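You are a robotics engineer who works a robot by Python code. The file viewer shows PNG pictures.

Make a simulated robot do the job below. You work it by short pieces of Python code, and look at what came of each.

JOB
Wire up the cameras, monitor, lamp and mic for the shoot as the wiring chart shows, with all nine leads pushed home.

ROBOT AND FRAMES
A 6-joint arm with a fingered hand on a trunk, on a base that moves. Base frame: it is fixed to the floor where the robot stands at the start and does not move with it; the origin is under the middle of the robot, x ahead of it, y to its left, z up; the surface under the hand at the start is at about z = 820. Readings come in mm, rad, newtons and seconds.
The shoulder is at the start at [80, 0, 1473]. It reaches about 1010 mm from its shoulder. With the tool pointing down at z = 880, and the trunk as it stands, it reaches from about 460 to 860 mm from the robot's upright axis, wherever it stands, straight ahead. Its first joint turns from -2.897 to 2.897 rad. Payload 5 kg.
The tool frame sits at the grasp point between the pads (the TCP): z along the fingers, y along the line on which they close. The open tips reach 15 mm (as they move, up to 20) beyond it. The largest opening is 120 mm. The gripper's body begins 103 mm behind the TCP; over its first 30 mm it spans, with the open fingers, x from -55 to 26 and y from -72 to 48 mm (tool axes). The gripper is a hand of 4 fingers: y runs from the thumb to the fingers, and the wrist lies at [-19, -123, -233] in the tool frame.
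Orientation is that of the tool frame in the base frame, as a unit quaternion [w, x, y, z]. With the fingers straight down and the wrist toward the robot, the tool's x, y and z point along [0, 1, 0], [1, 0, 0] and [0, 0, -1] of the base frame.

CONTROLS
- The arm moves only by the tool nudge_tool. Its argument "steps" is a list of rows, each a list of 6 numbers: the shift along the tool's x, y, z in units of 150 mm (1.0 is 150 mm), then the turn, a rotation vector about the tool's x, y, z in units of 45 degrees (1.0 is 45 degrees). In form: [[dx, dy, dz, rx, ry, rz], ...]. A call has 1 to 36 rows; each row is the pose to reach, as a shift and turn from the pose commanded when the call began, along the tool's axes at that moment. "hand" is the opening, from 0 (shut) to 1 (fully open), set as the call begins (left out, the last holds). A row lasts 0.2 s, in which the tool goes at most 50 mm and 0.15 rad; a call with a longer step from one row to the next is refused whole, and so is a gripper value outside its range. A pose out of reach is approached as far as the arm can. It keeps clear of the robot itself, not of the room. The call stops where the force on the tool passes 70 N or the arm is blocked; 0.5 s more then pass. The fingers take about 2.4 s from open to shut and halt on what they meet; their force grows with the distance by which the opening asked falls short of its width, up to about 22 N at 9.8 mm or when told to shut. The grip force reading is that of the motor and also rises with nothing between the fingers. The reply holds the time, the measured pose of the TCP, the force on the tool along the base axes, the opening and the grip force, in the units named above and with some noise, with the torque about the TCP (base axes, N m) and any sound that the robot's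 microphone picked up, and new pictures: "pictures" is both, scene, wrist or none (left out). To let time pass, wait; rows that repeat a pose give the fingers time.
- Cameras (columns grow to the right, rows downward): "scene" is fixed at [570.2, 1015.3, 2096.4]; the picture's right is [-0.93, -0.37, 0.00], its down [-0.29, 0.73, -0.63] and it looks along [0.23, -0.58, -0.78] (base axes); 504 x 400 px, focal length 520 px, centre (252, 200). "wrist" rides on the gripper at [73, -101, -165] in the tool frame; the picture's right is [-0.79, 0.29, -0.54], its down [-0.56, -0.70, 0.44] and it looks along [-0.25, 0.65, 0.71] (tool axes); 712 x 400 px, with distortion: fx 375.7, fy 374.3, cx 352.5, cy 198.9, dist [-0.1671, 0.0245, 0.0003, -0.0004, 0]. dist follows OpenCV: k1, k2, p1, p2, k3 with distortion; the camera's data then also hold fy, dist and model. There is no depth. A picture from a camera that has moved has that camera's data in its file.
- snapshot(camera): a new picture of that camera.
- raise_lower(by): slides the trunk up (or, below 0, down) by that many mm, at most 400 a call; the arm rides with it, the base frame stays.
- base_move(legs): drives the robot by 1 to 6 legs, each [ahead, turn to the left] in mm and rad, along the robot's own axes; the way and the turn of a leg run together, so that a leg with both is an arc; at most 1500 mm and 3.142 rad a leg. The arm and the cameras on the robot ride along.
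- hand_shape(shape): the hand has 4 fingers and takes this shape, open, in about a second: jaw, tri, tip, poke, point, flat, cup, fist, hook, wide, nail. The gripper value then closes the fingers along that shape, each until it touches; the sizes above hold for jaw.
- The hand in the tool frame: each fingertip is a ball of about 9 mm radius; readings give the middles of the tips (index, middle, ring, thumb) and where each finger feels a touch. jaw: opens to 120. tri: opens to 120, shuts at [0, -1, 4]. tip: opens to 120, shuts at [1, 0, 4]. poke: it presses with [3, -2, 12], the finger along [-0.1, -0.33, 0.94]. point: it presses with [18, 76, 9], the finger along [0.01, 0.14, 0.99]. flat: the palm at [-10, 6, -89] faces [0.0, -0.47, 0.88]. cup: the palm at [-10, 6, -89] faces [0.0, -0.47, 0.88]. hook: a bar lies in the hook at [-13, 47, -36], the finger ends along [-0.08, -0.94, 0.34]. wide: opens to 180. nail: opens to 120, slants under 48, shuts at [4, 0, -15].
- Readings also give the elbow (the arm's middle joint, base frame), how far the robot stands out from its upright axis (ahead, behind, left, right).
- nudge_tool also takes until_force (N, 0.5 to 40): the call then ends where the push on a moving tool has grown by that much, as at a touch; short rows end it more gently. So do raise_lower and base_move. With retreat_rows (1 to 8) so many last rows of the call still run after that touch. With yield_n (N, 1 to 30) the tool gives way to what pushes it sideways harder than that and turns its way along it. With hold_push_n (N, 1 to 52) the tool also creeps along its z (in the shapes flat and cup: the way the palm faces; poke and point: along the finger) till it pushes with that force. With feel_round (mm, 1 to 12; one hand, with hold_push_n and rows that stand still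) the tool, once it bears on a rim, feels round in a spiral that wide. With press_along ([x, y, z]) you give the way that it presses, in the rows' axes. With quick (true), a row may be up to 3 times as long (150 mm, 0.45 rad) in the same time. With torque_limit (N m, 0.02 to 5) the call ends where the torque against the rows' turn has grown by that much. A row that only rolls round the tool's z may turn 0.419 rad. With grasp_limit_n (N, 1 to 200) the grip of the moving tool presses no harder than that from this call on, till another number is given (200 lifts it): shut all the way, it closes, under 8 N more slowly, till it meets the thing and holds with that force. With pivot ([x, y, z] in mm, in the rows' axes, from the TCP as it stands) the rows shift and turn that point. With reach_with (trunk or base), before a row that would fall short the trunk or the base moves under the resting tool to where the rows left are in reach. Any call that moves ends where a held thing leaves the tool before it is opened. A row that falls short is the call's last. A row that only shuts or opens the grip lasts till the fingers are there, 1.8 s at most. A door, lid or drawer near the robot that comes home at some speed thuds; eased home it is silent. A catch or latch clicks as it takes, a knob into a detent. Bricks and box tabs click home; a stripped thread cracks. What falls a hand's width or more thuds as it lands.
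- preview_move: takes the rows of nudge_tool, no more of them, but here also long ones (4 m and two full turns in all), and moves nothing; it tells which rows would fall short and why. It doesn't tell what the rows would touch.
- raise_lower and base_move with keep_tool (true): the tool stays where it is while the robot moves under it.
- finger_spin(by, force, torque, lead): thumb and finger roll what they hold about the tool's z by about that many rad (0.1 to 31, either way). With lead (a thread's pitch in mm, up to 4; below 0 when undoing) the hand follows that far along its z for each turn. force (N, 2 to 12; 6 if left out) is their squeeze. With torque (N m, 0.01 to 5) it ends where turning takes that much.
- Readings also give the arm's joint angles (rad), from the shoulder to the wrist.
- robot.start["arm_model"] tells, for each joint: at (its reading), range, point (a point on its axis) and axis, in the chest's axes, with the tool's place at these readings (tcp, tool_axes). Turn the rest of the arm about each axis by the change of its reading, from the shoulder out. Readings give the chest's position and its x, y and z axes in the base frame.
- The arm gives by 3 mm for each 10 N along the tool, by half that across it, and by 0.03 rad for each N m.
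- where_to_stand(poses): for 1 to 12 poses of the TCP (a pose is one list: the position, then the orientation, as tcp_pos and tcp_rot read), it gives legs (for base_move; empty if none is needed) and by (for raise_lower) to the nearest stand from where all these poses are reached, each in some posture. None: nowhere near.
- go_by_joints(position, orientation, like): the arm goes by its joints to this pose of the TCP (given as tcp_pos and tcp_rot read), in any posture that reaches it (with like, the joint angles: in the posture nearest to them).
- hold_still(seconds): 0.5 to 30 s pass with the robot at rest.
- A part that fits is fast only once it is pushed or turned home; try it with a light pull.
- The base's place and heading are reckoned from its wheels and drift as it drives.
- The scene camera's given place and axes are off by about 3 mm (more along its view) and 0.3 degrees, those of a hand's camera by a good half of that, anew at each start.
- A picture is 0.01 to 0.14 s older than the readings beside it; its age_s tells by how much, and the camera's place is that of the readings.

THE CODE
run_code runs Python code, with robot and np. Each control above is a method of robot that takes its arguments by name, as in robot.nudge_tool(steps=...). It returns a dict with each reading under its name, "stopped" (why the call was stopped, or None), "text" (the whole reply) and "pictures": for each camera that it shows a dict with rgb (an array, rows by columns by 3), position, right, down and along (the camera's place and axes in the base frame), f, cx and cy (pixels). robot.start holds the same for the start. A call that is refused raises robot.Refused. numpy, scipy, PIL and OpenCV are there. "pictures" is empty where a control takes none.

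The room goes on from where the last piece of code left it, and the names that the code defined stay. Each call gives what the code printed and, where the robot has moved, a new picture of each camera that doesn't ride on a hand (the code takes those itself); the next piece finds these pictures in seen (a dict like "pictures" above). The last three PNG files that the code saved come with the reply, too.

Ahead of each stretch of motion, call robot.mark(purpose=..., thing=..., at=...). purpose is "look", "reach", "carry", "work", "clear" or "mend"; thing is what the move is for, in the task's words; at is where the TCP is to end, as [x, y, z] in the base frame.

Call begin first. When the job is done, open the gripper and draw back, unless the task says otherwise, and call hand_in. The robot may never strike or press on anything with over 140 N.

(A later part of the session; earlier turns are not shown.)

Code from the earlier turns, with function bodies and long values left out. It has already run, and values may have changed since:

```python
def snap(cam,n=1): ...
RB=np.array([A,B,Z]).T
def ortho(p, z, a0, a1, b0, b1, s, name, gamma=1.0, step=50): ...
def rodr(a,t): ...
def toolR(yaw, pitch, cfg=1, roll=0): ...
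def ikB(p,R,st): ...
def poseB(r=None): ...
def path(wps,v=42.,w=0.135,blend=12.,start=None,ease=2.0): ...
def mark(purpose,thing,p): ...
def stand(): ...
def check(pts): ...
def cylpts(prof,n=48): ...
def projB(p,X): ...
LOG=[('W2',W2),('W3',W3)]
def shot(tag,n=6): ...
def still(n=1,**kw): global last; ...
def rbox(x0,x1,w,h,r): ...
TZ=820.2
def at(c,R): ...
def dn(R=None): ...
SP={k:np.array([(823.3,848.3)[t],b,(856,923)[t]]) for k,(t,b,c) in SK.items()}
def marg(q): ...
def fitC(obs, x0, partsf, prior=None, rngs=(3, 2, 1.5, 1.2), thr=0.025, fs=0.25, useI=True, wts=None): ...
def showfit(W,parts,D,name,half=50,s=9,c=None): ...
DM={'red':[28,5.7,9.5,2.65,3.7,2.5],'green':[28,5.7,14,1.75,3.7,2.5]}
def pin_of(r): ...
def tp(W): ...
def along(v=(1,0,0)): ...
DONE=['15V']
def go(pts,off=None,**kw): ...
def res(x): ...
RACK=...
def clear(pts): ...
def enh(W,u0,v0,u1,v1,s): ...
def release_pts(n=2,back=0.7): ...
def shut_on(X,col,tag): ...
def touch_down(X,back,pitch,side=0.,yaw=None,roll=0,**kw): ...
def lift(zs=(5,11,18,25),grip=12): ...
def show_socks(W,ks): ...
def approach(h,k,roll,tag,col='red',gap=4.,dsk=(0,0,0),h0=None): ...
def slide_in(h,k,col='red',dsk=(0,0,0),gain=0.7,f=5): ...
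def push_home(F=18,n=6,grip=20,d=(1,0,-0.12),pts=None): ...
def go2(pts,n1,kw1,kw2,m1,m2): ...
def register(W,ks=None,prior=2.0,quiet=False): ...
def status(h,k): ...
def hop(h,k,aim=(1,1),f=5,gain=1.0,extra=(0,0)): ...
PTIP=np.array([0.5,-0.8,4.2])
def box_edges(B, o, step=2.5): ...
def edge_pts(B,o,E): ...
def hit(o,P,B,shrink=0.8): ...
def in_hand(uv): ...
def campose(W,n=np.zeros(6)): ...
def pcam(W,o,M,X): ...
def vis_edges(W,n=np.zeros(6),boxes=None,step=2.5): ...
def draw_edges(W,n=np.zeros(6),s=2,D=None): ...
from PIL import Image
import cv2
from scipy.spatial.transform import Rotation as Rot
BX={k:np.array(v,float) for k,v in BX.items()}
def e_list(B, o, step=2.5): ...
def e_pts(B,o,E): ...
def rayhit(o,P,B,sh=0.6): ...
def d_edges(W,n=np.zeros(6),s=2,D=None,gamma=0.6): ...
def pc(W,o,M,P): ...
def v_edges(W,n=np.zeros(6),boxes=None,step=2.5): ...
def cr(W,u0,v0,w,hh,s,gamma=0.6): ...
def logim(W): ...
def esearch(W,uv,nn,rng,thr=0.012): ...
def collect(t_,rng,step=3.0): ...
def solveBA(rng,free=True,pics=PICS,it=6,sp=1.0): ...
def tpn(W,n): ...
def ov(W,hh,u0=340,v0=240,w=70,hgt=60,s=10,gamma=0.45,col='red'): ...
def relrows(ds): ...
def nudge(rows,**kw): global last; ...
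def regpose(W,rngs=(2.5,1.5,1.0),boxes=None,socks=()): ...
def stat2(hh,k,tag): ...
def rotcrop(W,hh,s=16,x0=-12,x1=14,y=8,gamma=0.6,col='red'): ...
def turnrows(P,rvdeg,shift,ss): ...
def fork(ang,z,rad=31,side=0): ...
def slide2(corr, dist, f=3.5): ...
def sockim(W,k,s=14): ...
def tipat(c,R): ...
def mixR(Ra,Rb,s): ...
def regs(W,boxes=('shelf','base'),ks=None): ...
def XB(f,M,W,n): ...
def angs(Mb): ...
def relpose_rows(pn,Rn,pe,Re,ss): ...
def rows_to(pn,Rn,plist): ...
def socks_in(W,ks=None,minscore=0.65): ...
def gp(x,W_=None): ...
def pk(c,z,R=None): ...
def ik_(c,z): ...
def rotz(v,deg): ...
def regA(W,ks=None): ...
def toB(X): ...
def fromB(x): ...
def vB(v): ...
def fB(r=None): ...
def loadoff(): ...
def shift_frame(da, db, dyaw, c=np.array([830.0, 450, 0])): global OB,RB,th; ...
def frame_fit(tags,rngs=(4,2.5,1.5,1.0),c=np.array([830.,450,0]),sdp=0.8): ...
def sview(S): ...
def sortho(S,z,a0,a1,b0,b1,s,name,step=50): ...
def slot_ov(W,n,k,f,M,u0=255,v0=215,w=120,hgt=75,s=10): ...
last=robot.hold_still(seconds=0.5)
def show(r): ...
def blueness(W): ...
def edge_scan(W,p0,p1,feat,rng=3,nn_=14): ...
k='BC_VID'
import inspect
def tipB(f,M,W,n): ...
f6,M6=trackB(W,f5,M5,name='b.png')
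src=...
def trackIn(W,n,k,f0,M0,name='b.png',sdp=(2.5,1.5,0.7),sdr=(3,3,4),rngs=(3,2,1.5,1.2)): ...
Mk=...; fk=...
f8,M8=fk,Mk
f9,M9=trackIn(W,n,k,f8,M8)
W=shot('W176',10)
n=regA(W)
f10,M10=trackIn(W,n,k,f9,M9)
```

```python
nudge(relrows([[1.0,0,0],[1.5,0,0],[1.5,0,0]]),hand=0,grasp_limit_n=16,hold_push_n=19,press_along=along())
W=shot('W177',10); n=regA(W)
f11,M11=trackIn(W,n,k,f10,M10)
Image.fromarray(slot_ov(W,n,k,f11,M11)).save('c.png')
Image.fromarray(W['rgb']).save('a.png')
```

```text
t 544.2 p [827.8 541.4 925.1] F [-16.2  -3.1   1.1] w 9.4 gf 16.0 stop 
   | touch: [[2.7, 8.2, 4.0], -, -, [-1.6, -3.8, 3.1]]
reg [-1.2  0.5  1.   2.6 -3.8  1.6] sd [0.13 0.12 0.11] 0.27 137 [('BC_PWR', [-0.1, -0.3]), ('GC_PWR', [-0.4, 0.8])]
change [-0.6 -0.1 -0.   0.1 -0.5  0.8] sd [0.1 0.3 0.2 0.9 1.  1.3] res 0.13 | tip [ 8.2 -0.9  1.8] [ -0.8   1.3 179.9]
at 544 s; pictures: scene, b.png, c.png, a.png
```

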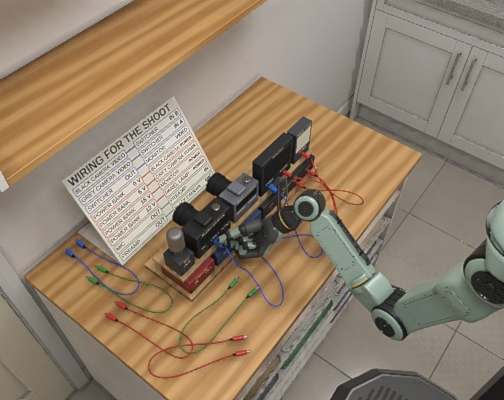

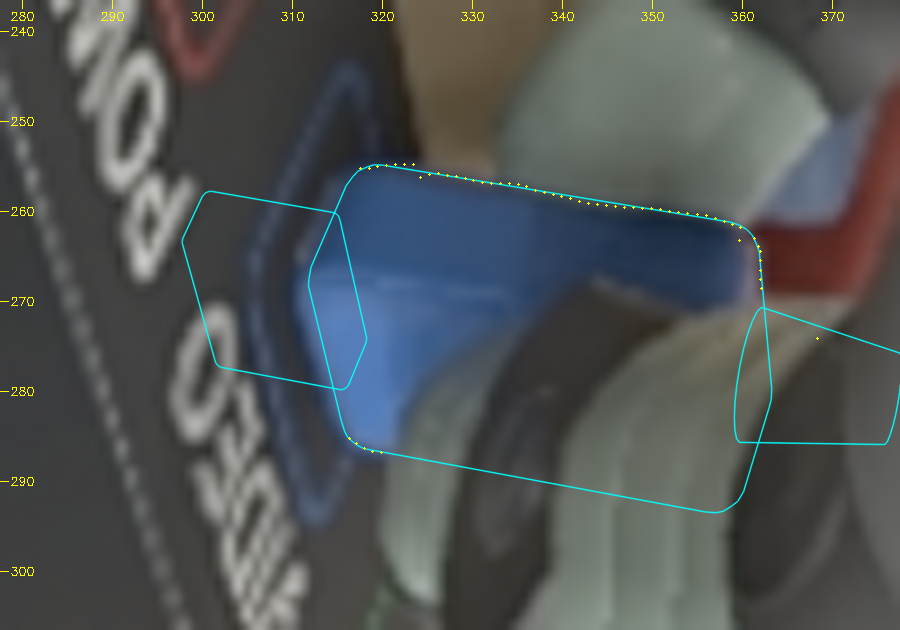

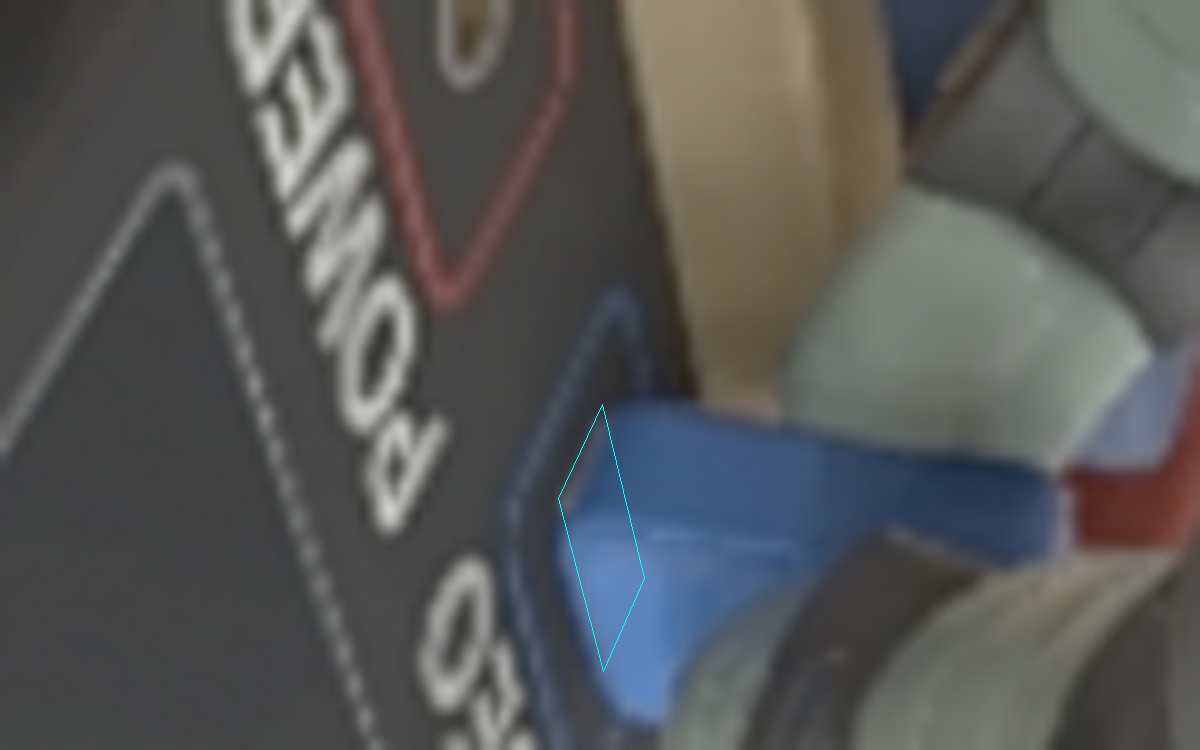

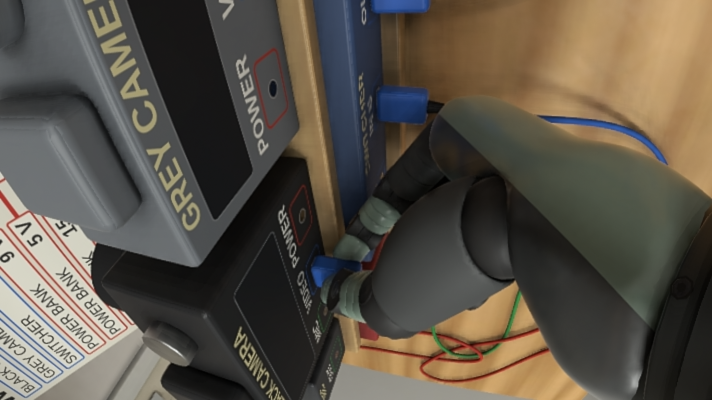

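```python
DONE.append('BC_VID') if isinstance(DONE,list) else DONE.add('BC_VID')
print(DONE); print({k_:np.round(v,1).tolist() for k_,v in SP.items()})
S=snap('scene',16)
sortho(S,TZ+3,560,1260,440,960,1.6,'a.png')
im=cv2.resize(S['rgb'][200:400,20:320],None,fx=4,fy=4,interpolation=cv2.INTER_CUBIC); Image.fromarray(im).save('b.png')
print({k_:(np.round(v,0).tolist() if not isinstance(v,dict) else v) for k_,v in BX.items()})
```

```text
['15V', 'MON_VID', 'SW_OUT', '12V', 'LAMP', 'MON_PWR', 'IN_B', 'BC_VID']
{'PRE_IN': [824.1, 657.8, 856.7], 'PRE_OUT': [823.9, 609.7, 856.7], 'IN_A': [823.7, 533.7, 856.7], 'IN_B': [823.7, 473.6, 856.7], 'SW_OUT': [823.6, 413.6, 856.7], '5V': [823.8, 324.4, 856.7], '9V': [823.7, 260.3, 856.7], '12V': [823.6, 196.1, 856.7], '15V': [823.6, 131.8, 856.7], 'MIC_OUT': [848.9, 656.5, 923.8], 'BC_MIC': [849.0, 592.6, 923.7], 'BC_VID': [848.8, 548.5, 923.8], 'BC_PWR': [849.0, 504.7, 923.8], 'GC_PWR': [848.8, 435.5, 923.8], 'GC_VID': [848.7, 385.4, 923.8], 'MON_VID': [848.8, 303.3, 923.7], 'MON_PWR': [848.8, 233.1, 923.8], 'LAMP': [848.7, 135.8, 923.8]}
{'base': [814.0, 964.0, 83.0, 694.0, 820.0, 838.0, 2.0], 'bank': [824.0, 915.0, 93.0, 364.0, 838.0, 893.0, 3.0], 'sw': [824.0, 925.0, 373.0, 574.0, 838.0, 893.0, 3.0], 'pre': [824.0, 900.0, 584.0, 684.0, 838.0, 893.0, 3.0], 'shelf': [840.0, 948.0, 87.0, 689.0, 893.0, 905.0, 2.0], 'mon': [849.0, 883.0, 193.0, 343.0, 905.0, 1040.0, 2.0], 'lamp': [849.0, 884.0, 93.0, 179.0, 905.0, 1030.0, 2.0], 'gcam': [849.0, 908.0, 356.0, 465.0, 905.0, 993.0, 2.0], 'bcam': [849.0, 910.0, 481.0, 617.0, 905.0, 999.0, 2.0], 'mic': [849.0, 908.0, 630.0, 683.0, 905.0, 962.0, 3.0]}
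at 544 s; pictures: a.png, b.png
```

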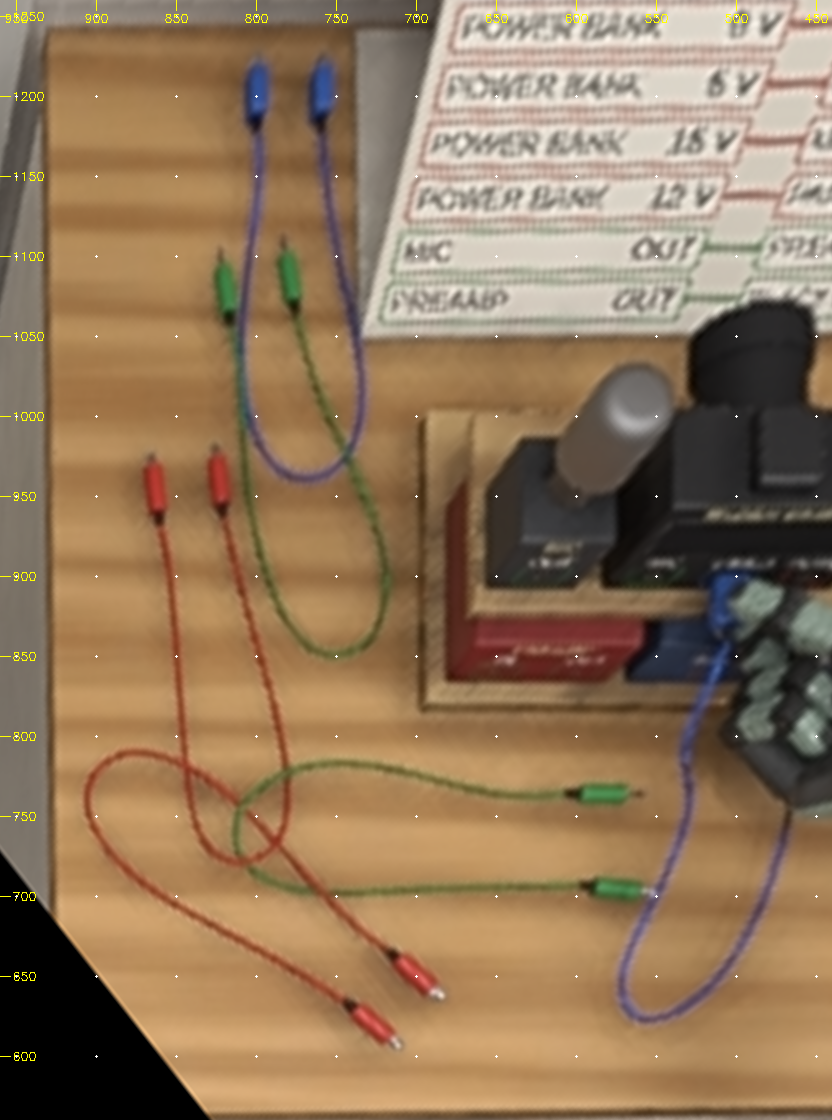

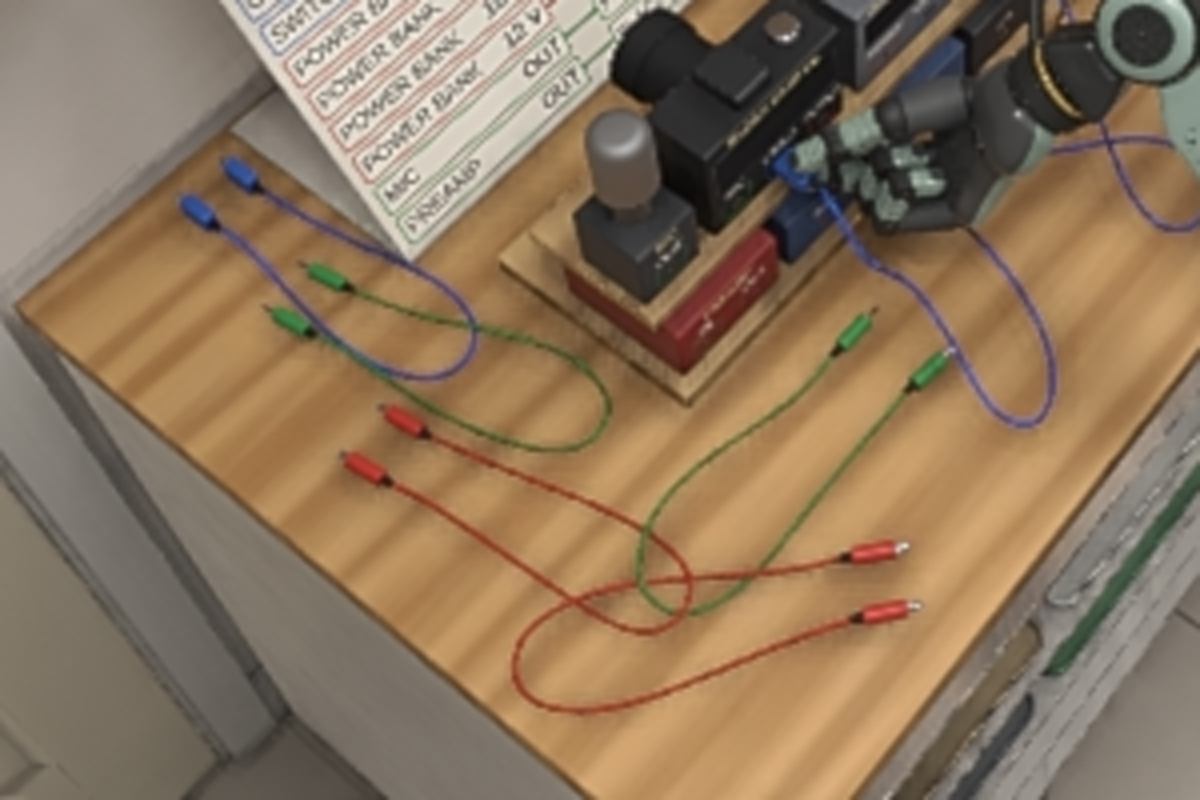

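```python
print(stand())
def best_z(p,R,st,zs=(1100,1150,1200,1250,1300,1350,1400,1450,1500,1550)):
    o=[]
    for z in zs:
        s=[q for q in ikB(p,R,tuple(st[:3])+(z,)) if q[4]<0 and q[1]>-0.22]
        if s and marg(s[0])>0.1: o.append(z)
    return (min(o),max(o)) if o else None
Rg,pg=tp(W)[1],tp(W)[0]
T={}
T['apex']=tipat([962,770,TZ+3],toolR(90,0))
T['lay0']=tipat([640,650,TZ+260],toolR(90,0)); T['lay1']=tipat([640,410,TZ+5],toolR(90,0))
T['pkball']=at([655,628,TZ+5],toolR(86,22)); T['pkroot']=tipat([615,628,TZ+10],toolR(88,40))
T['IN_A']=at(SP['IN_A']-[22,0,0],toolR(-4,22)); T['IN_A0']=at(SP['IN_A']-[70,0,0],toolR(-4,22))
T['GC_VID']=(pg+SP['GC_VID']-SP['BC_VID'],Rg)
T['G1']=at([1070,778,TZ+5],toolR(5,24)); T['R1']=at([945,862,TZ+5],toolR(0,24))
for k_ in ('PRE_IN','PRE_OUT','MIC_OUT','BC_MIC','9V','5V','BC_PWR','GC_PWR'): T[k_]=at(SP[k_]-[21,0,0],toolR(-5,24))
T['R2']=at([660,705,TZ+5],toolR(-140,24)); T['G2']=at([705,590,TZ+5],toolR(-95,24))
for a_ in (140,225):
    for b_ in (460,560,660,760,860):
        print((a_,b_),{k_:best_z(p_,R_,(a_,b_,3)) for k_,(p_,R_) in T.items()})
```

```text
(np.float64(140.69954750144214), np.float64(458.91766631189654), np.float64(3.254240965752294), np.float64(1312.1999999999998))
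(140, 460) {'apex': (1100, 1350), 'lay0': (1500, 1550), 'lay1': (1250, 1550), 'pkball': (1150, 1550), 'pkroot': (1200, 1550), 'IN_A': (1300, 1550), 'IN_A0': (1350, 1550), 'GC_VID': (1200, 1550), 'G1': None, 'R1': None, 'PRE_IN': (1350, 1500), 'PRE_OUT': (1350, 1500), 'MIC_OUT': (1400, 1500), 'BC_MIC': (1350, 1550), '9V': (1150, 1550), '5V': (1200, 1550), 'BC_PWR': (1350, 1550), 'GC_PWR': (1300, 1550), 'R2': None, 'G2': None}
(140, 560) {'apex': (1100, 1400), 'lay0': (1500, 1550), 'lay1': (1250, 1550), 'pkball': (1150, 1550), 'pkroot': (1200, 1550), 'IN_A': (1250, 1550), 'IN_A0': (1300, 1550), 'GC_VID': (1250, 1550), 'G1': None, 'R1': None, 'PRE_IN': (1300, 1550), 'PRE_OUT': (1300, 1550), 'MIC_OUT': (1350, 1550), 'BC_MIC': (1350, 1550), '9V': (1100, 1550), '5V': (1150, 1550), 'BC_PWR': (1300, 1550), 'GC_PWR': (1250, 1550), 'R2': None, 'G2': None}
(140, 660) {'apex': (1100, 1450), 'lay0': (1500, 1550), 'lay1': (1250, 1550), 'pkball': (1200, 1550), 'pkroot': (1200, 1550), 'IN_A': (1200, 1550), 'IN_A0': (1250, 1550), 'GC_VID': (1250, 1450), 'G1': None, 'R1': (1100, 1250), 'PRE_IN': (1250, 1550), 'PRE_OUT': (1250, 1550), 'MIC_OUT': (1300, 1550), 'BC_MIC': (1300, 1550), '9V': (1100, 1500), '5V': (1100, 1550), 'BC_PWR': (1250, 1550), 'GC_PWR': (1200, 1550), 'R2': None, 'G2': None}
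(140, 760) {'apex': (1100, 1450), 'lay0': (1500, 1550), 'lay1': (1200, 1550), 'pkball': (1200, 1550), 'pkroot': (1250, 1550), 'IN_A': (1150, 1550), 'IN_A0': (1200, 1550), 'GC_VID': (1200, 1300), 'G1': None, 'R1': (1100, 1350), 'PRE_IN': (1200, 1550), 'PRE_OUT': (1200, 1550), 'MIC_OUT': (1250, 1550), 'BC_MIC': (1250, 1550), '9V': (1100, 1450), '5V': (1100, 1500), 'BC_PWR': (1200, 1550), 'GC_PWR': (1150, 1550), 'R2': None, 'G2': None}
(140, 860) {'apex': (1100, 1450), 'lay0': (1500, 1550), 'lay1': (1150, 1550), 'pkball': (1200, 1550), 'pkroot': (1300, 1550), 'IN_A': (1100, 1550), 'IN_A0': (1150, 1550), 'GC_VID': None, 'G1': (1100, 1150), 'R1': (1100, 1400), 'PRE_IN': (1150, 1550), 'PRE_OUT': (1150, 1550), 'MIC_OUT': (1200, 1550), 'BC_MIC': (1150, 1550), '9V': (1100, 1350), '5V': (1100, 1400), 'BC_PWR': (1100, 1550), 'GC_PWR': (1100, 1550), 'R2': None, 'G2': None}
(225, 460) {'apex': (1100, 1450), 'lay0': (1550, 1550), 'lay1': None, 'pkball': None, 'pkroot': None, 'IN_A': (1350, 1550), 'IN_A0': (1400, 1550), 'GC_VID': (1300, 1550), 'G1': None, 'R1': None, 'PRE_IN': (1400, 1550), 'PRE_OUT': (1400, 1550), 'MIC_OUT': (1450, 1550), 'BC_MIC': (1450, 1550), '9V': (1200, 1550), '5V': (1250, 1550), 'BC_PWR': (1400, 1550), 'GC_PWR': (1350, 1550), 'R2': (1500, 1500), 'G2': None}
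(225, 560) {'apex': (1100, 1500), 'lay0': None, 'lay1': (1250, 1350), 'pkball': None, 'pkroot': None, 'IN_A': (1300, 1550), 'IN_A0': (1350, 1550), 'GC_VID': (1300, 1550), 'G1': (1100, 1150), 'R1': (1200, 1300), 'PRE_IN': (1350, 1550), 'PRE_OUT': (1350, 1550), 'MIC_OUT': (1400, 1550), 'BC_MIC': (1400, 1550), '9V': (1150, 1550), '5V': (1200, 1550), 'BC_PWR': (1350, 1550), 'GC_PWR': (1300, 1550), 'R2': (1500, 1500), 'G2': None}
(225, 660) {'apex': (1100, 1550), 'lay0': None, 'lay1': (1250, 1550), 'pkball': (1250, 1250), 'pkroot': (1250, 1550), 'IN_A': (1250, 1550), 'IN_A0': (1250, 1550), 'GC_VID': (1350, 1500), 'G1': (1100, 1300), 'R1': (1200, 1400), 'PRE_IN': (1300, 1550), 'PRE_OUT': (1300, 1550), 'MIC_OUT': (1350, 1550), 'BC_MIC': (1350, 1550), '9V': (1100, 1550), '5V': (1150, 1550), 'BC_PWR': (1300, 1550), 'GC_PWR': (1250, 1550), 'R2': (1550, 1550), 'G2': None}
(225, 760) {'apex': (1100, 1550), 'lay0': (1550, 1550), 'lay1': (1250, 1550), 'pkball': (1250, 1550), 'pkroot': (1350, 1550), 'IN_A': (1200, 1550), 'IN_A0': (1200, 1550), 'GC_VID': (1300, 1400), 'G1': (1100, 1350), 'R1': (1200, 1450), 'PRE_IN': (1250, 1550), 'PRE_OUT': (1250, 1550), 'MIC_OUT': (1300, 1550), 'BC_MIC': (1300, 1550), '9V': (1100, 1550), '5V': (1100, 1550), 'BC_PWR': (1250, 1550), 'GC_PWR': (1200, 1550), 'R2': None, 'G2': None}
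(225, 860) {'apex': (1100, 1550), 'lay0': (1500, 1550), 'lay1': (1250, 1550), 'pkball': (1250, 1550), 'pkroot': (1400, 1550), 'IN_A': (1150, 1550), 'IN_A0': (1150, 1550), 'GC_VID': (1200, 1200), 'G1': (1100, 1350), 'R1': (1150, 1500), 'PRE_IN': (1200, 1550), 'PRE_OUT': (1200, 1550), 'MIC_OUT': (1250, 1550), 'BC_MIC': (1250, 1550), '9V': (1100, 1450), '5V': (1100, 1500), 'BC_PWR': (1200, 1550), 'GC_PWR': (1150, 1550), 'R2': None, 'G2': None}
at 544 s; pictures: none, as the robot has not moved
```

```python
print(PTIP, len(RACK)); print([np.round(B,0).tolist() for B in RACK])
p0,R0=poseB(); off=loadoff(); print(off)
zt=R0[:,2]
Rap=toolR(90,0)
APX=np.array([961.,770,TZ+3])
w_rel=[(p0-[1,0,0],R0)]*2
wps=[(p0+[-12,-16,0],R0),(p0+[-55,-60,8],R0),(p0+[-95,-55,90],mixR(R0,Rap,0.2)),(np.array([760,640,1030.]),mixR(R0,Rap,0.72)),(np.array([850,770,985.]),Rap),tipat(APX+[-5,0,55],Rap)]
pts=path(wps,start=(p0-[1,0,0],R0))
q=check(w_rel+pts); clear(pts); print(q.round(2)[::2])
```

```text
[ 0.5 -0.8  4.2] 7
[[811, 1000, 84, 692, 820, 835], [823, 1000, 92, 685, 835, 893], [836, 1000, 90, 688, 887, 905], [848, 885, 193, 343, 905, 1041], [848, 885, 93, 179, 905, 1031], [848, 1000, 360, 625, 905, 1002], [848, 920, 630, 690, 905, 1022]]
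[9.519 0.    0.   ]
n 28 qmin [-0.45  0.18  0.91 -0.3  -2.14  0.4 ] qmax [ 0.4   0.87  2.17  0.76 -1.2   2.28] nan 0 maxstep 0.2
clearance cam, wrist, body [70. 64. 24.] at rows [ 0 25 25]
[[ 0.23  0.24  1.86  0.68 -1.55  2.28]
 [ 0.26  0.23  1.88  0.7  -1.57  2.26]
 [ 0.39  0.18  2.01  0.76 -1.71  2.18]
 [ 0.4   0.25  2.1   0.74 -1.9   2.04]
 [ 0.36  0.33  2.17  0.7  -2.05  1.89]
 [ 0.26  0.38  2.16  0.58 -2.09  1.69]
 [ 0.14  0.44  2.14  0.44 -2.12  1.48]
 [ 0.03  0.49  2.12  0.29 -2.14  1.26]
 [-0.09  0.53  2.09  0.14 -2.13  1.03]
 [-0.21  0.58  2.01 -0.02 -2.07  0.81]
 [-0.33  0.63  1.83 -0.16 -1.92  0.61]
 [-0.43  0.69  1.63 -0.27 -1.75  0.45]
 [-0.43  0.74  1.37 -0.28 -1.53  0.41]
 [-0.39  0.84  1.01 -0.27 -1.27  0.45]]
at 544 s; pictures: none, as the robot has not moved
```

```python
tl=lambda R_,deg: rodr(np.array([0,1.,0]),np.radians(-deg))@R_
wps=[(p0+[-12,-16,0],R0),(p0+[-55,-60,8],R0),(p0+[-85,-50,85],tl(mixR(R0,Rap,0.15),10)),(np.array([770,640,1020.]),tl(mixR(R0,Rap,0.7),24)),(np.array([850,778,975.]),tl(Rap,14)),tipat(APX+[-5,0,50],Rap)]
pts=path(wps,start=(p0-[1,0,0],R0))
q=check(w_rel+pts); clear(pts); print(q.round(2)[::2])
print(np.round([p_ for p_,_ in pts],0)[::2])
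```

```text
n 29 qmin [-0.51  0.17  0.9  -0.42 -1.8   0.45] qmax [ 0.4   0.87  2.27  0.76 -1.19  2.28] nan 0 maxstep 0.24
clearance cam, wrist, body [70. 60. 24.] at rows [ 0 26 26]
[[ 0.23  0.24  1.86  0.68 -1.55  2.28]
 [ 0.26  0.23  1.88  0.7  -1.57  2.26]
 [ 0.39  0.17  2.01  0.76 -1.69  2.18]
 [ 0.4   0.18  2.13  0.75 -1.76  2.01]
 [ 0.36  0.21  2.21  0.7  -1.8   1.84]
 [ 0.26  0.23  2.23  0.55 -1.8   1.65]
 [ 0.15  0.25  2.25  0.41 -1.78  1.47]
 [ 0.04  0.27  2.27  0.25 -1.76  1.27]
 [-0.08  0.28  2.26  0.1  -1.71  1.08]
 [-0.19  0.29  2.25 -0.04 -1.65  0.89]
 [-0.32  0.37  2.1  -0.19 -1.6   0.72]
 [-0.43  0.47  1.89 -0.33 -1.53  0.56]
 [-0.51  0.58  1.64 -0.42 -1.44  0.45]
 [-0.43  0.72  1.27 -0.33 -1.33  0.45]
 [-0.38  0.87  0.9  -0.28 -1.19  0.46]]
[[ 817.  529.  926.]
 [ 770.  483.  941.]
 [ 753.  488.  985.]
 [ 745.  503. 1011.]
 [ 750.  530. 1013.]
 [ 755.  556. 1014.]
 [ 760.  583. 1016.]
 [ 764.  609. 1018.]
 [ 770.  637. 1019.]
 [ 795.  683. 1006.]
 [ 824.  733.  990.]
 [ 857.  776.  968.]
 [ 916.  773.  915.]
 [ 957.  770.  877.]]
at 544 s; pictures: none, as the robot has not moved
```

```python
mark('clear','blue lead plug in BLACK CAMERA VIDEO',pts[3][0])
go(w_rel+pts[:4],off=off,hand=24/120)
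mark('reach','loop of the last blue lead',tipat(APX,Rap)[0])
pts2=path(wps[2:])
check(pts2); clear(pts2)
go(pts2)
W=shot('W178',8)
Image.fromarray(W['rgb']).save('a.png')
ortho(W,TZ+4,860,1240,690,930,3,'b.png')
```

```text
t 545.9 p [759.7 489.8 964. ] F [-0.3 -0.2  0.1] w 23.1 gf 0.0 stop 
n 23 qmin [-0.51  0.16  0.92 -0.43 -1.81  0.45] qmax [ 0.4   0.86  2.27  0.75 -1.2   2.07] nan 0 maxstep 0.25
clearance cam, wrist, body [138.  60.  24.] at rows [22 22 22]
t 551.2 p [954.6 768.4 880.8] F [-0.1  0.3 -0.4] w 23.1 gf 0.1 stop
at 551 s; pictures: scene, a.png, b.png
```

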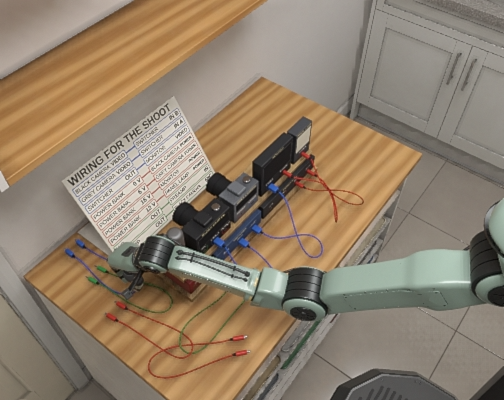

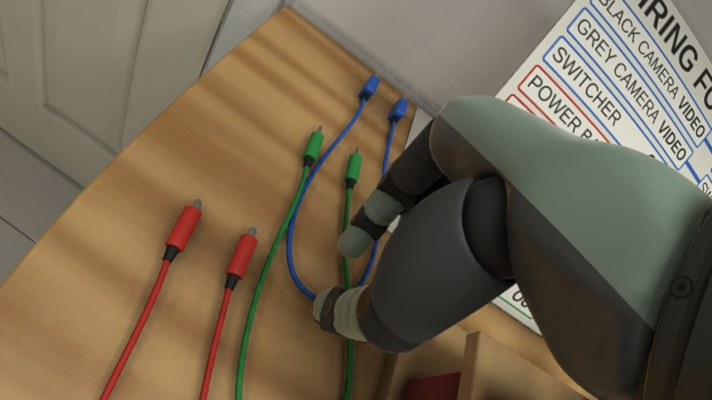

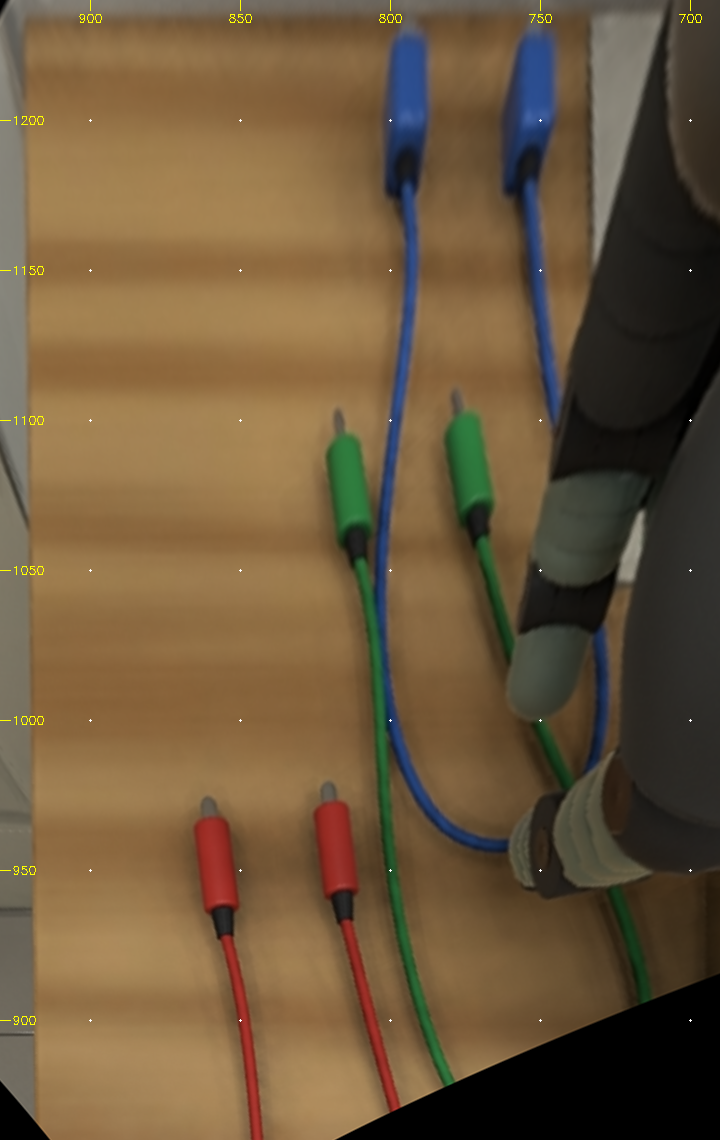

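```python
Image.fromarray(cr(W,270,160,130,150,7,0.7)).save('a.png')
im=ortho(sview(S),TZ+3,920,1080,700,840,6,'b.png',step=20)
S2=snap('scene',16)
sortho(S2,TZ+3,540,900,60,720,1.7,'c.png')
```

```text
at 551 s; pictures: a.png, b.png, c.png
```

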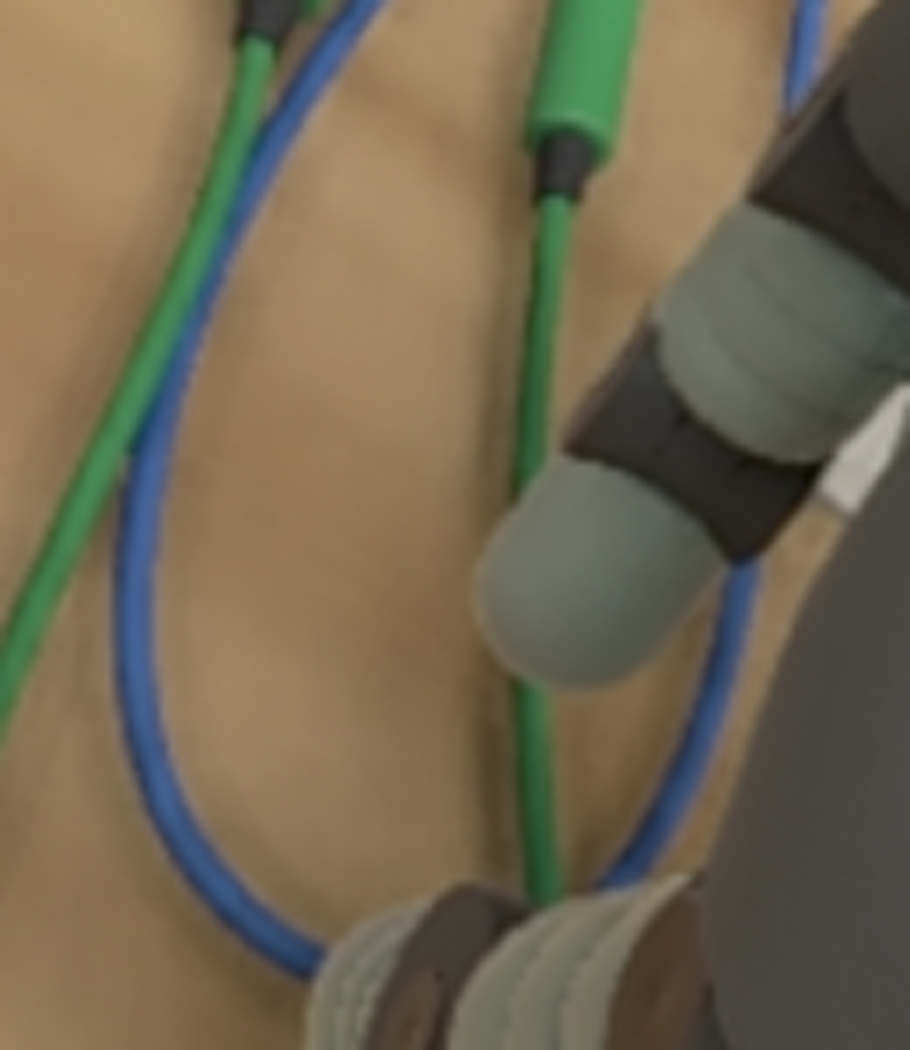

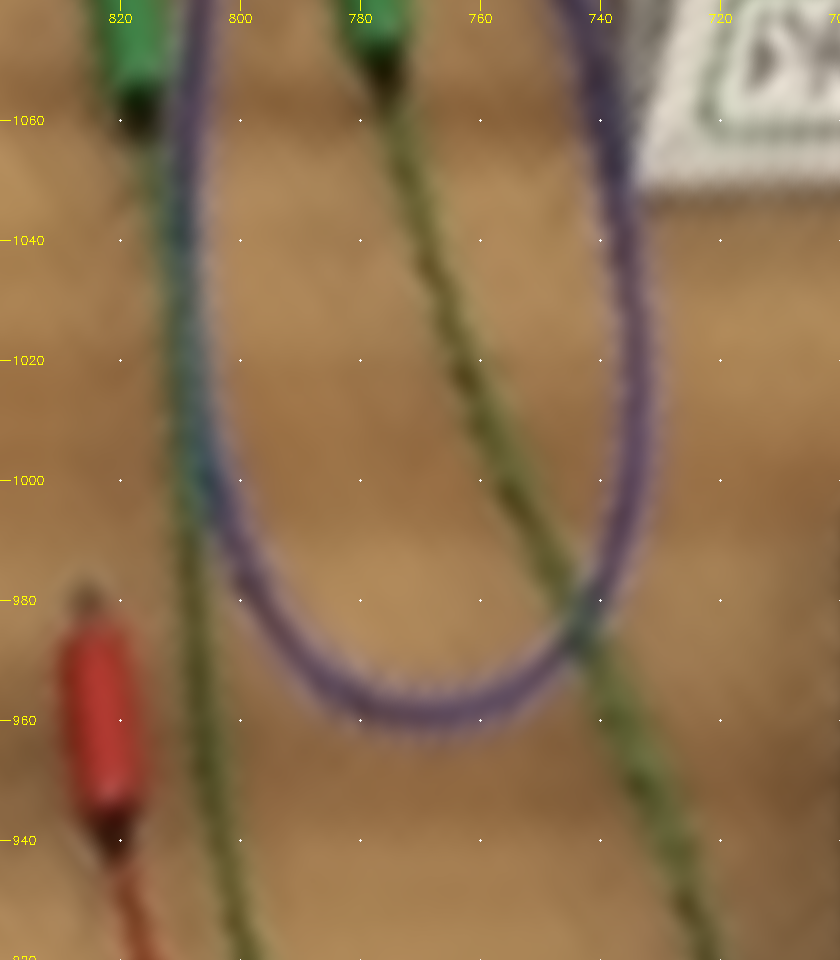

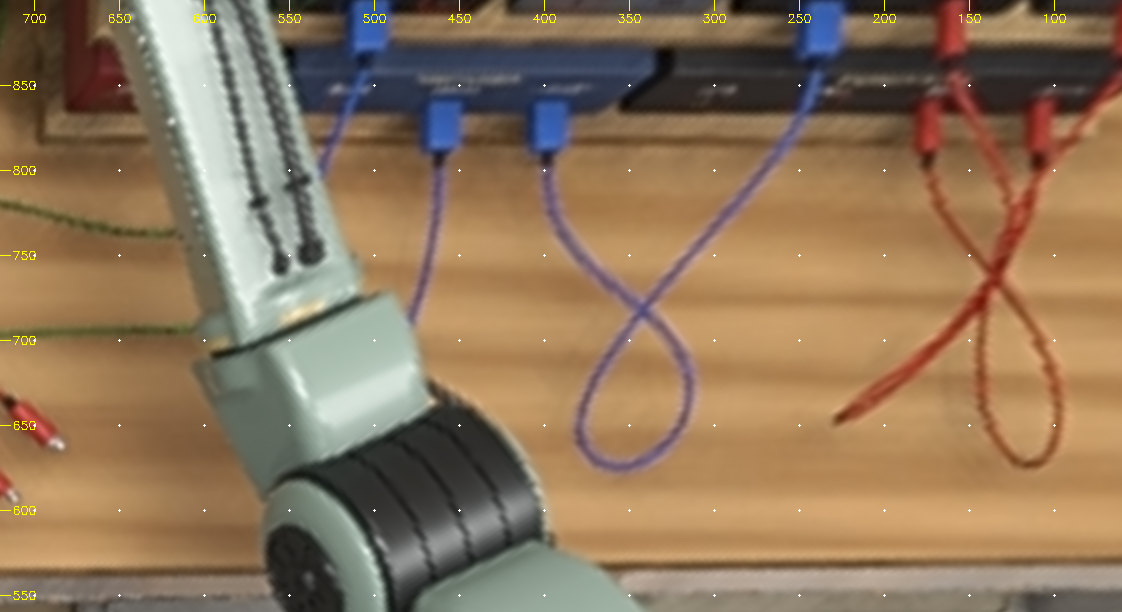

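```python
Pc=np.array([[975,740,TZ+4.]]); cand=[]
for tg,Wk in LOG:
    try:
        uv=projB(Wk,Pc)[0]; o=toB(Wk['position']); d=np.linalg.norm(o-Pc[0]); al=RB.T@np.array(Wk['along'])
        if (Pc[0]-o)@al/d>0.6 and 5<uv[0]<707 and 5<uv[1]<395: cand.append((round(d),tg,uv.round(0).tolist()))
    except Exception as e: pass
cand.sort(); print(cand[:14])
tiles=[]
for d,tg,uv in cand[1:13]:
    Wk=dict(LOG)[tg]; a_=np.pad(Wk['rgb'],((40,40),(40,40),(0,0))); u,v=int(uv[0])+40,int(uv[1])+40
    t=cv2.resize(a_[v-30:v+30,u-30:u+30],None,fx=5,fy=5,interpolation=cv2.INTER_CUBIC); cv2.putText(t,tg,(5,15),0,0.5,(255,255,0),1); tiles.append(t)
while len(tiles)%4: tiles.append(np.zeros_like(tiles[0]))
Image.fromarray(np.vstack([np.hstack(tiles[i:i+4]) for i in range(0,len(tiles),4)])).save('a.png')
```

```text
[(277, 'W178', [347.0, 292.0]), (409, 'W165', [64.0, 220.0]), (428, 'W167', [41.0, 194.0]), (429, 'W166', [40.0, 196.0]), (471, 'W177', [272.0, 287.0]), (472, 'W176', [272.0, 287.0]), (473, 'W143', [248.0, 297.0]), (473, 'W147', [188.0, 117.0]), (473, 'W148', [188.0, 117.0]), (474, 'W175', [268.0, 287.0]), (475, 'W142', [260.0, 283.0]), (475, 'W173', [266.0, 286.0]), (475, 'W174', [267.0, 285.0]), (476, 'W141', [259.0, 283.0])]
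at 551 s; pictures: a.png
```

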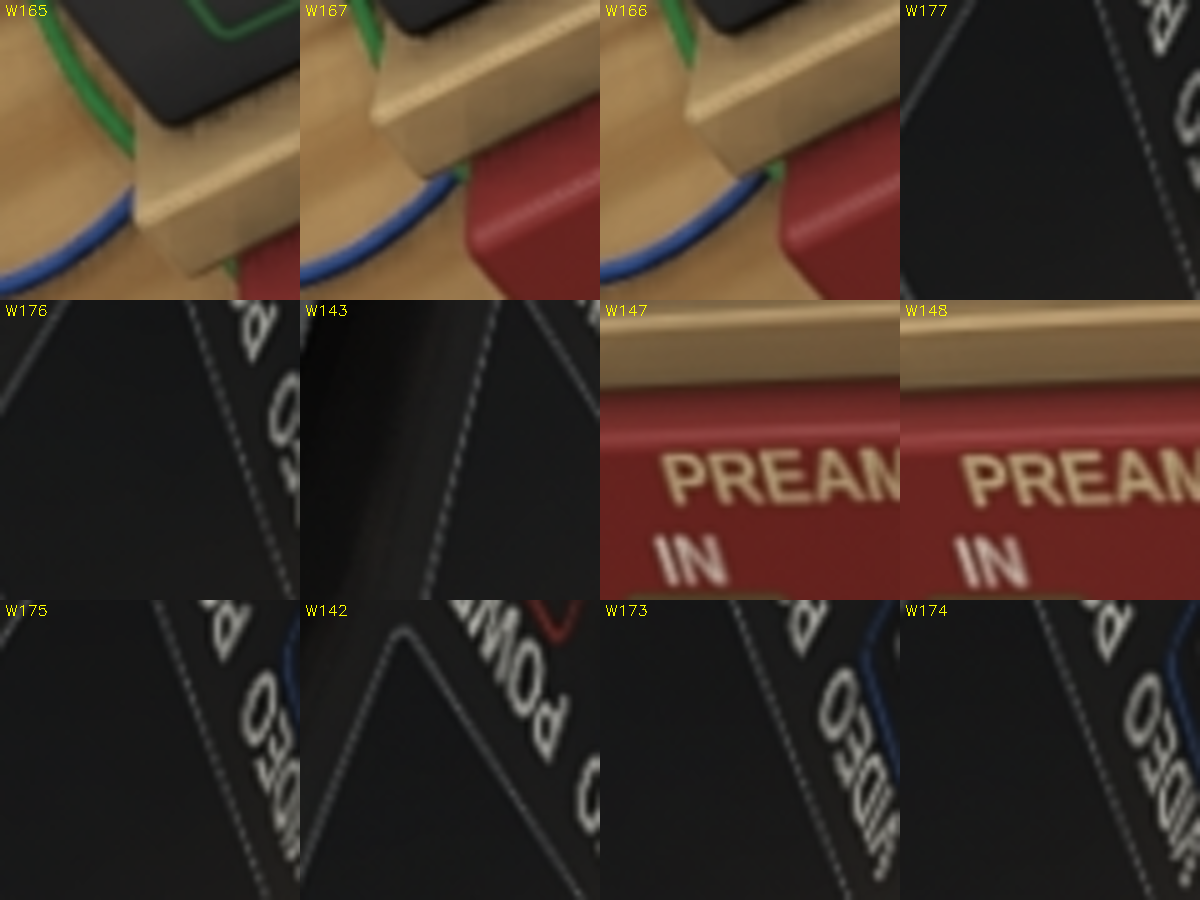

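```python
c=np.array([959.2,767.5,TZ+9]); pw,Rw=tp(W); p,R=poseB(); c2=c+(p-pw)
pts=path([tipat(c2+[0,0,18],Rap)],v=15,blend=6)+path([tipat(c2+[0,0,-2.5],Rap)],start=tipat(c2+[0,0,18],Rap),v=5,blend=4)
go(pts,until_force=3,hand=20/120)
p,R=poseB(); print([np.round(p+R@np.array(last['fingertips'][i])-[0,0,TZ],1) for i in (0,3)])
W=shot('W179',8); Image.fromarray(cr(W,260,190,160,150,6,0.7)).save('a.png')
```

```text
t 553.9 p [960.6 766.3 836.2] F [-0.4  0.6 -0.2] w 21.5 gf 0.0 stop stopped in row 8: the force on the
[array([980. , 768.4,  11.3]), array([940.4, 765.8,  12.6])]
at 554 s; pictures: scene, a.png
```

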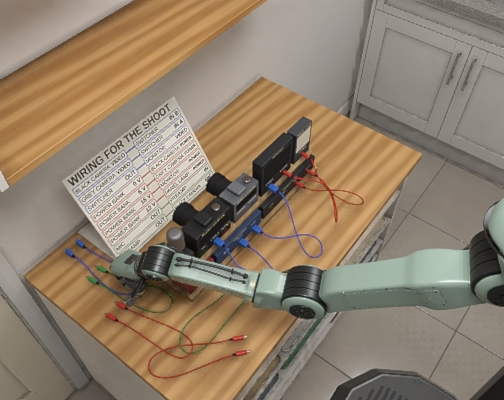

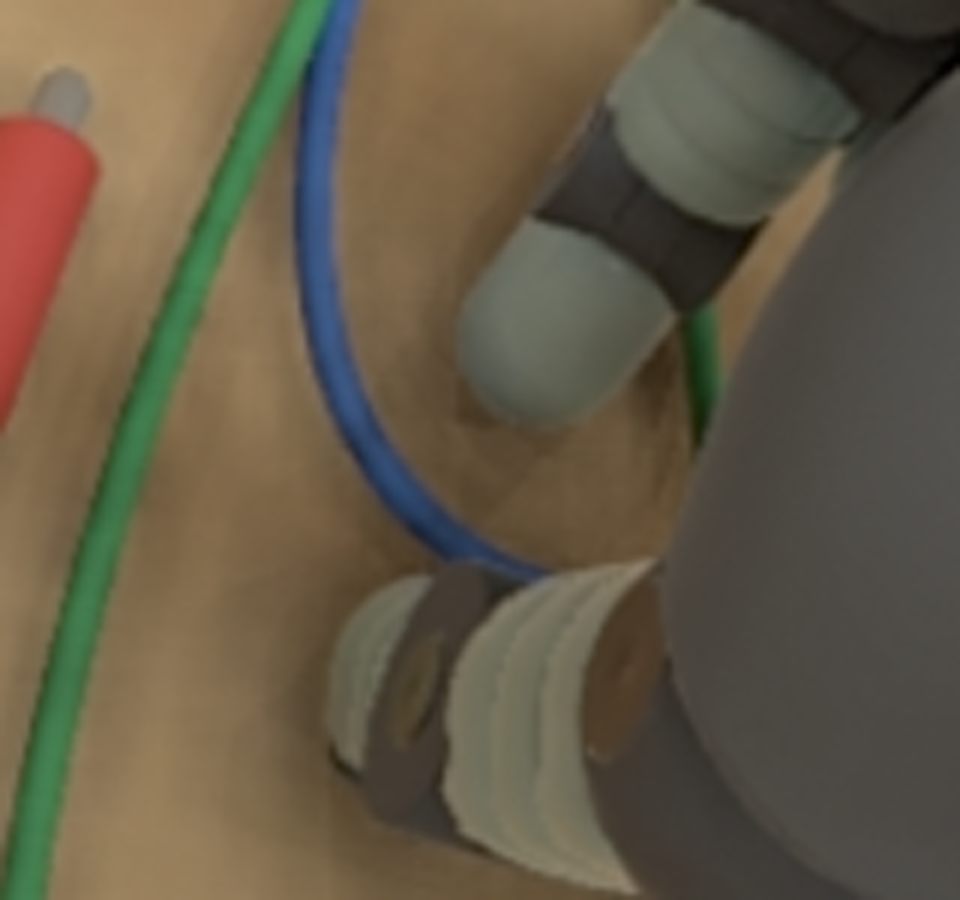

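```python
mark('reach','loop of the last blue lead',poseB()[0]-[0,0,3])
still(3,hold_push_n=4,press_along=dn())
p,R=poseB(); print([np.round(p+R@np.array(last['fingertips'][i])-[0,0,TZ],1) for i in (0,3)], last['ft_torque'])
W=shot('W180',8); Image.fromarray(cr(W,260,190,160,150,6,0.7)).save('a.png')
```

```text
t 554.8 p [962.3 767.1 835.5] F [-0.8 -0.   6. ] w 17.7 gf 0.1 stop 
   | mean F [-0.2  0.1  2.4]
   | touch: [[5.7, 19.7, 16.2], -, -, -]
[array([981. , 768.1,  10.5]), array([942.1, 766.6,  11.8])] [-0.04, -0.09, -0.01]
at 555 s; pictures: scene, a.png
```

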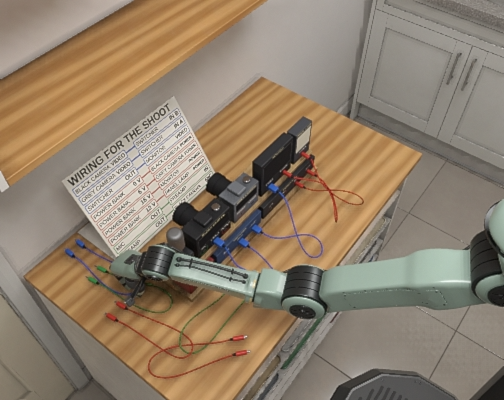

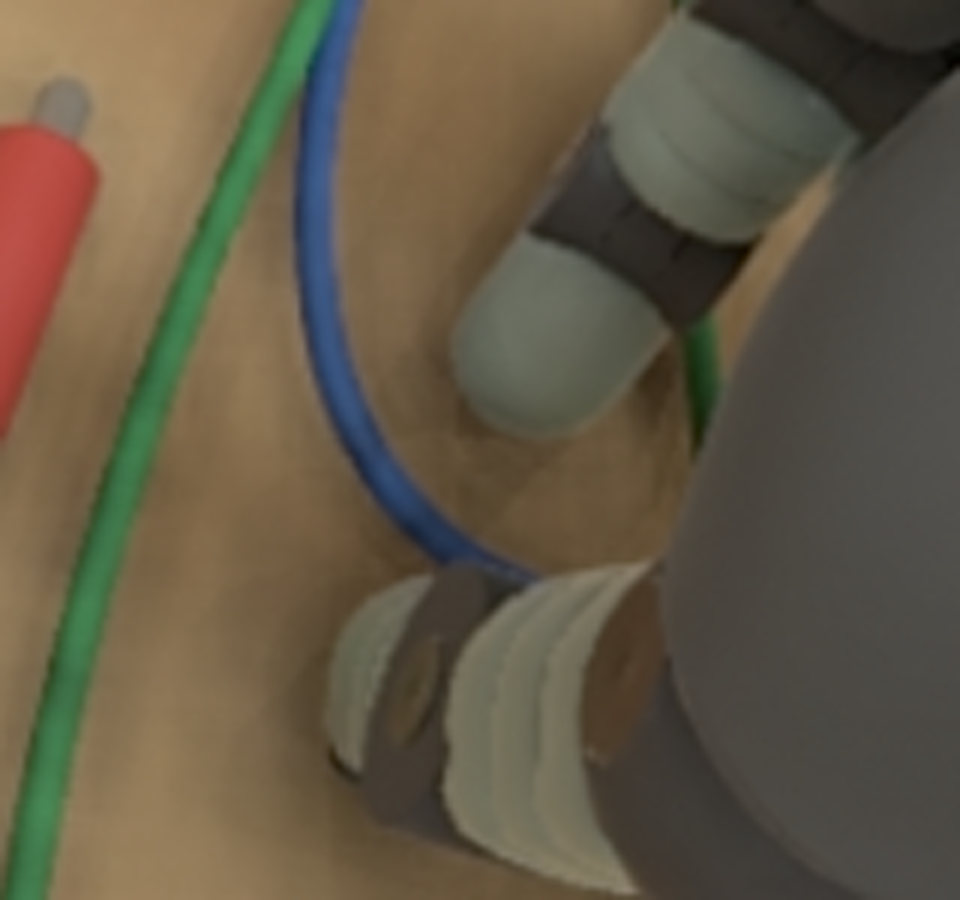

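```python
still(2,hand=0,grasp_limit_n=10,hold_push_n=4,press_along=dn())
p,R=poseB(); print([np.round(p+R@np.array(last['fingertips'][i])-[0,0,TZ],1) for i in (0,3)], last['fingertips'])
W=shot('W181',8); Image.fromarray(cr(W,260,190,160,150,6,0.7)).save('a.png')
```

```text
t 556.3 p [961.7 767.7 835.4] F [-0.2 -0.4  4.3] w 0.0 gf 9.9 stop 
   | mean F [-0.9 -0.4  3.7]
[array([965.1, 771.5,  10.4]), array([952.3, 767.6,  12.4])] [[3.8, 3.4, 4.8], [-10.6, -3.9, -60.2], [-33.1, -8.2, -69.0], [0.0, -9.4, 2.8]]
at 556 s; pictures: scene, a.png
```

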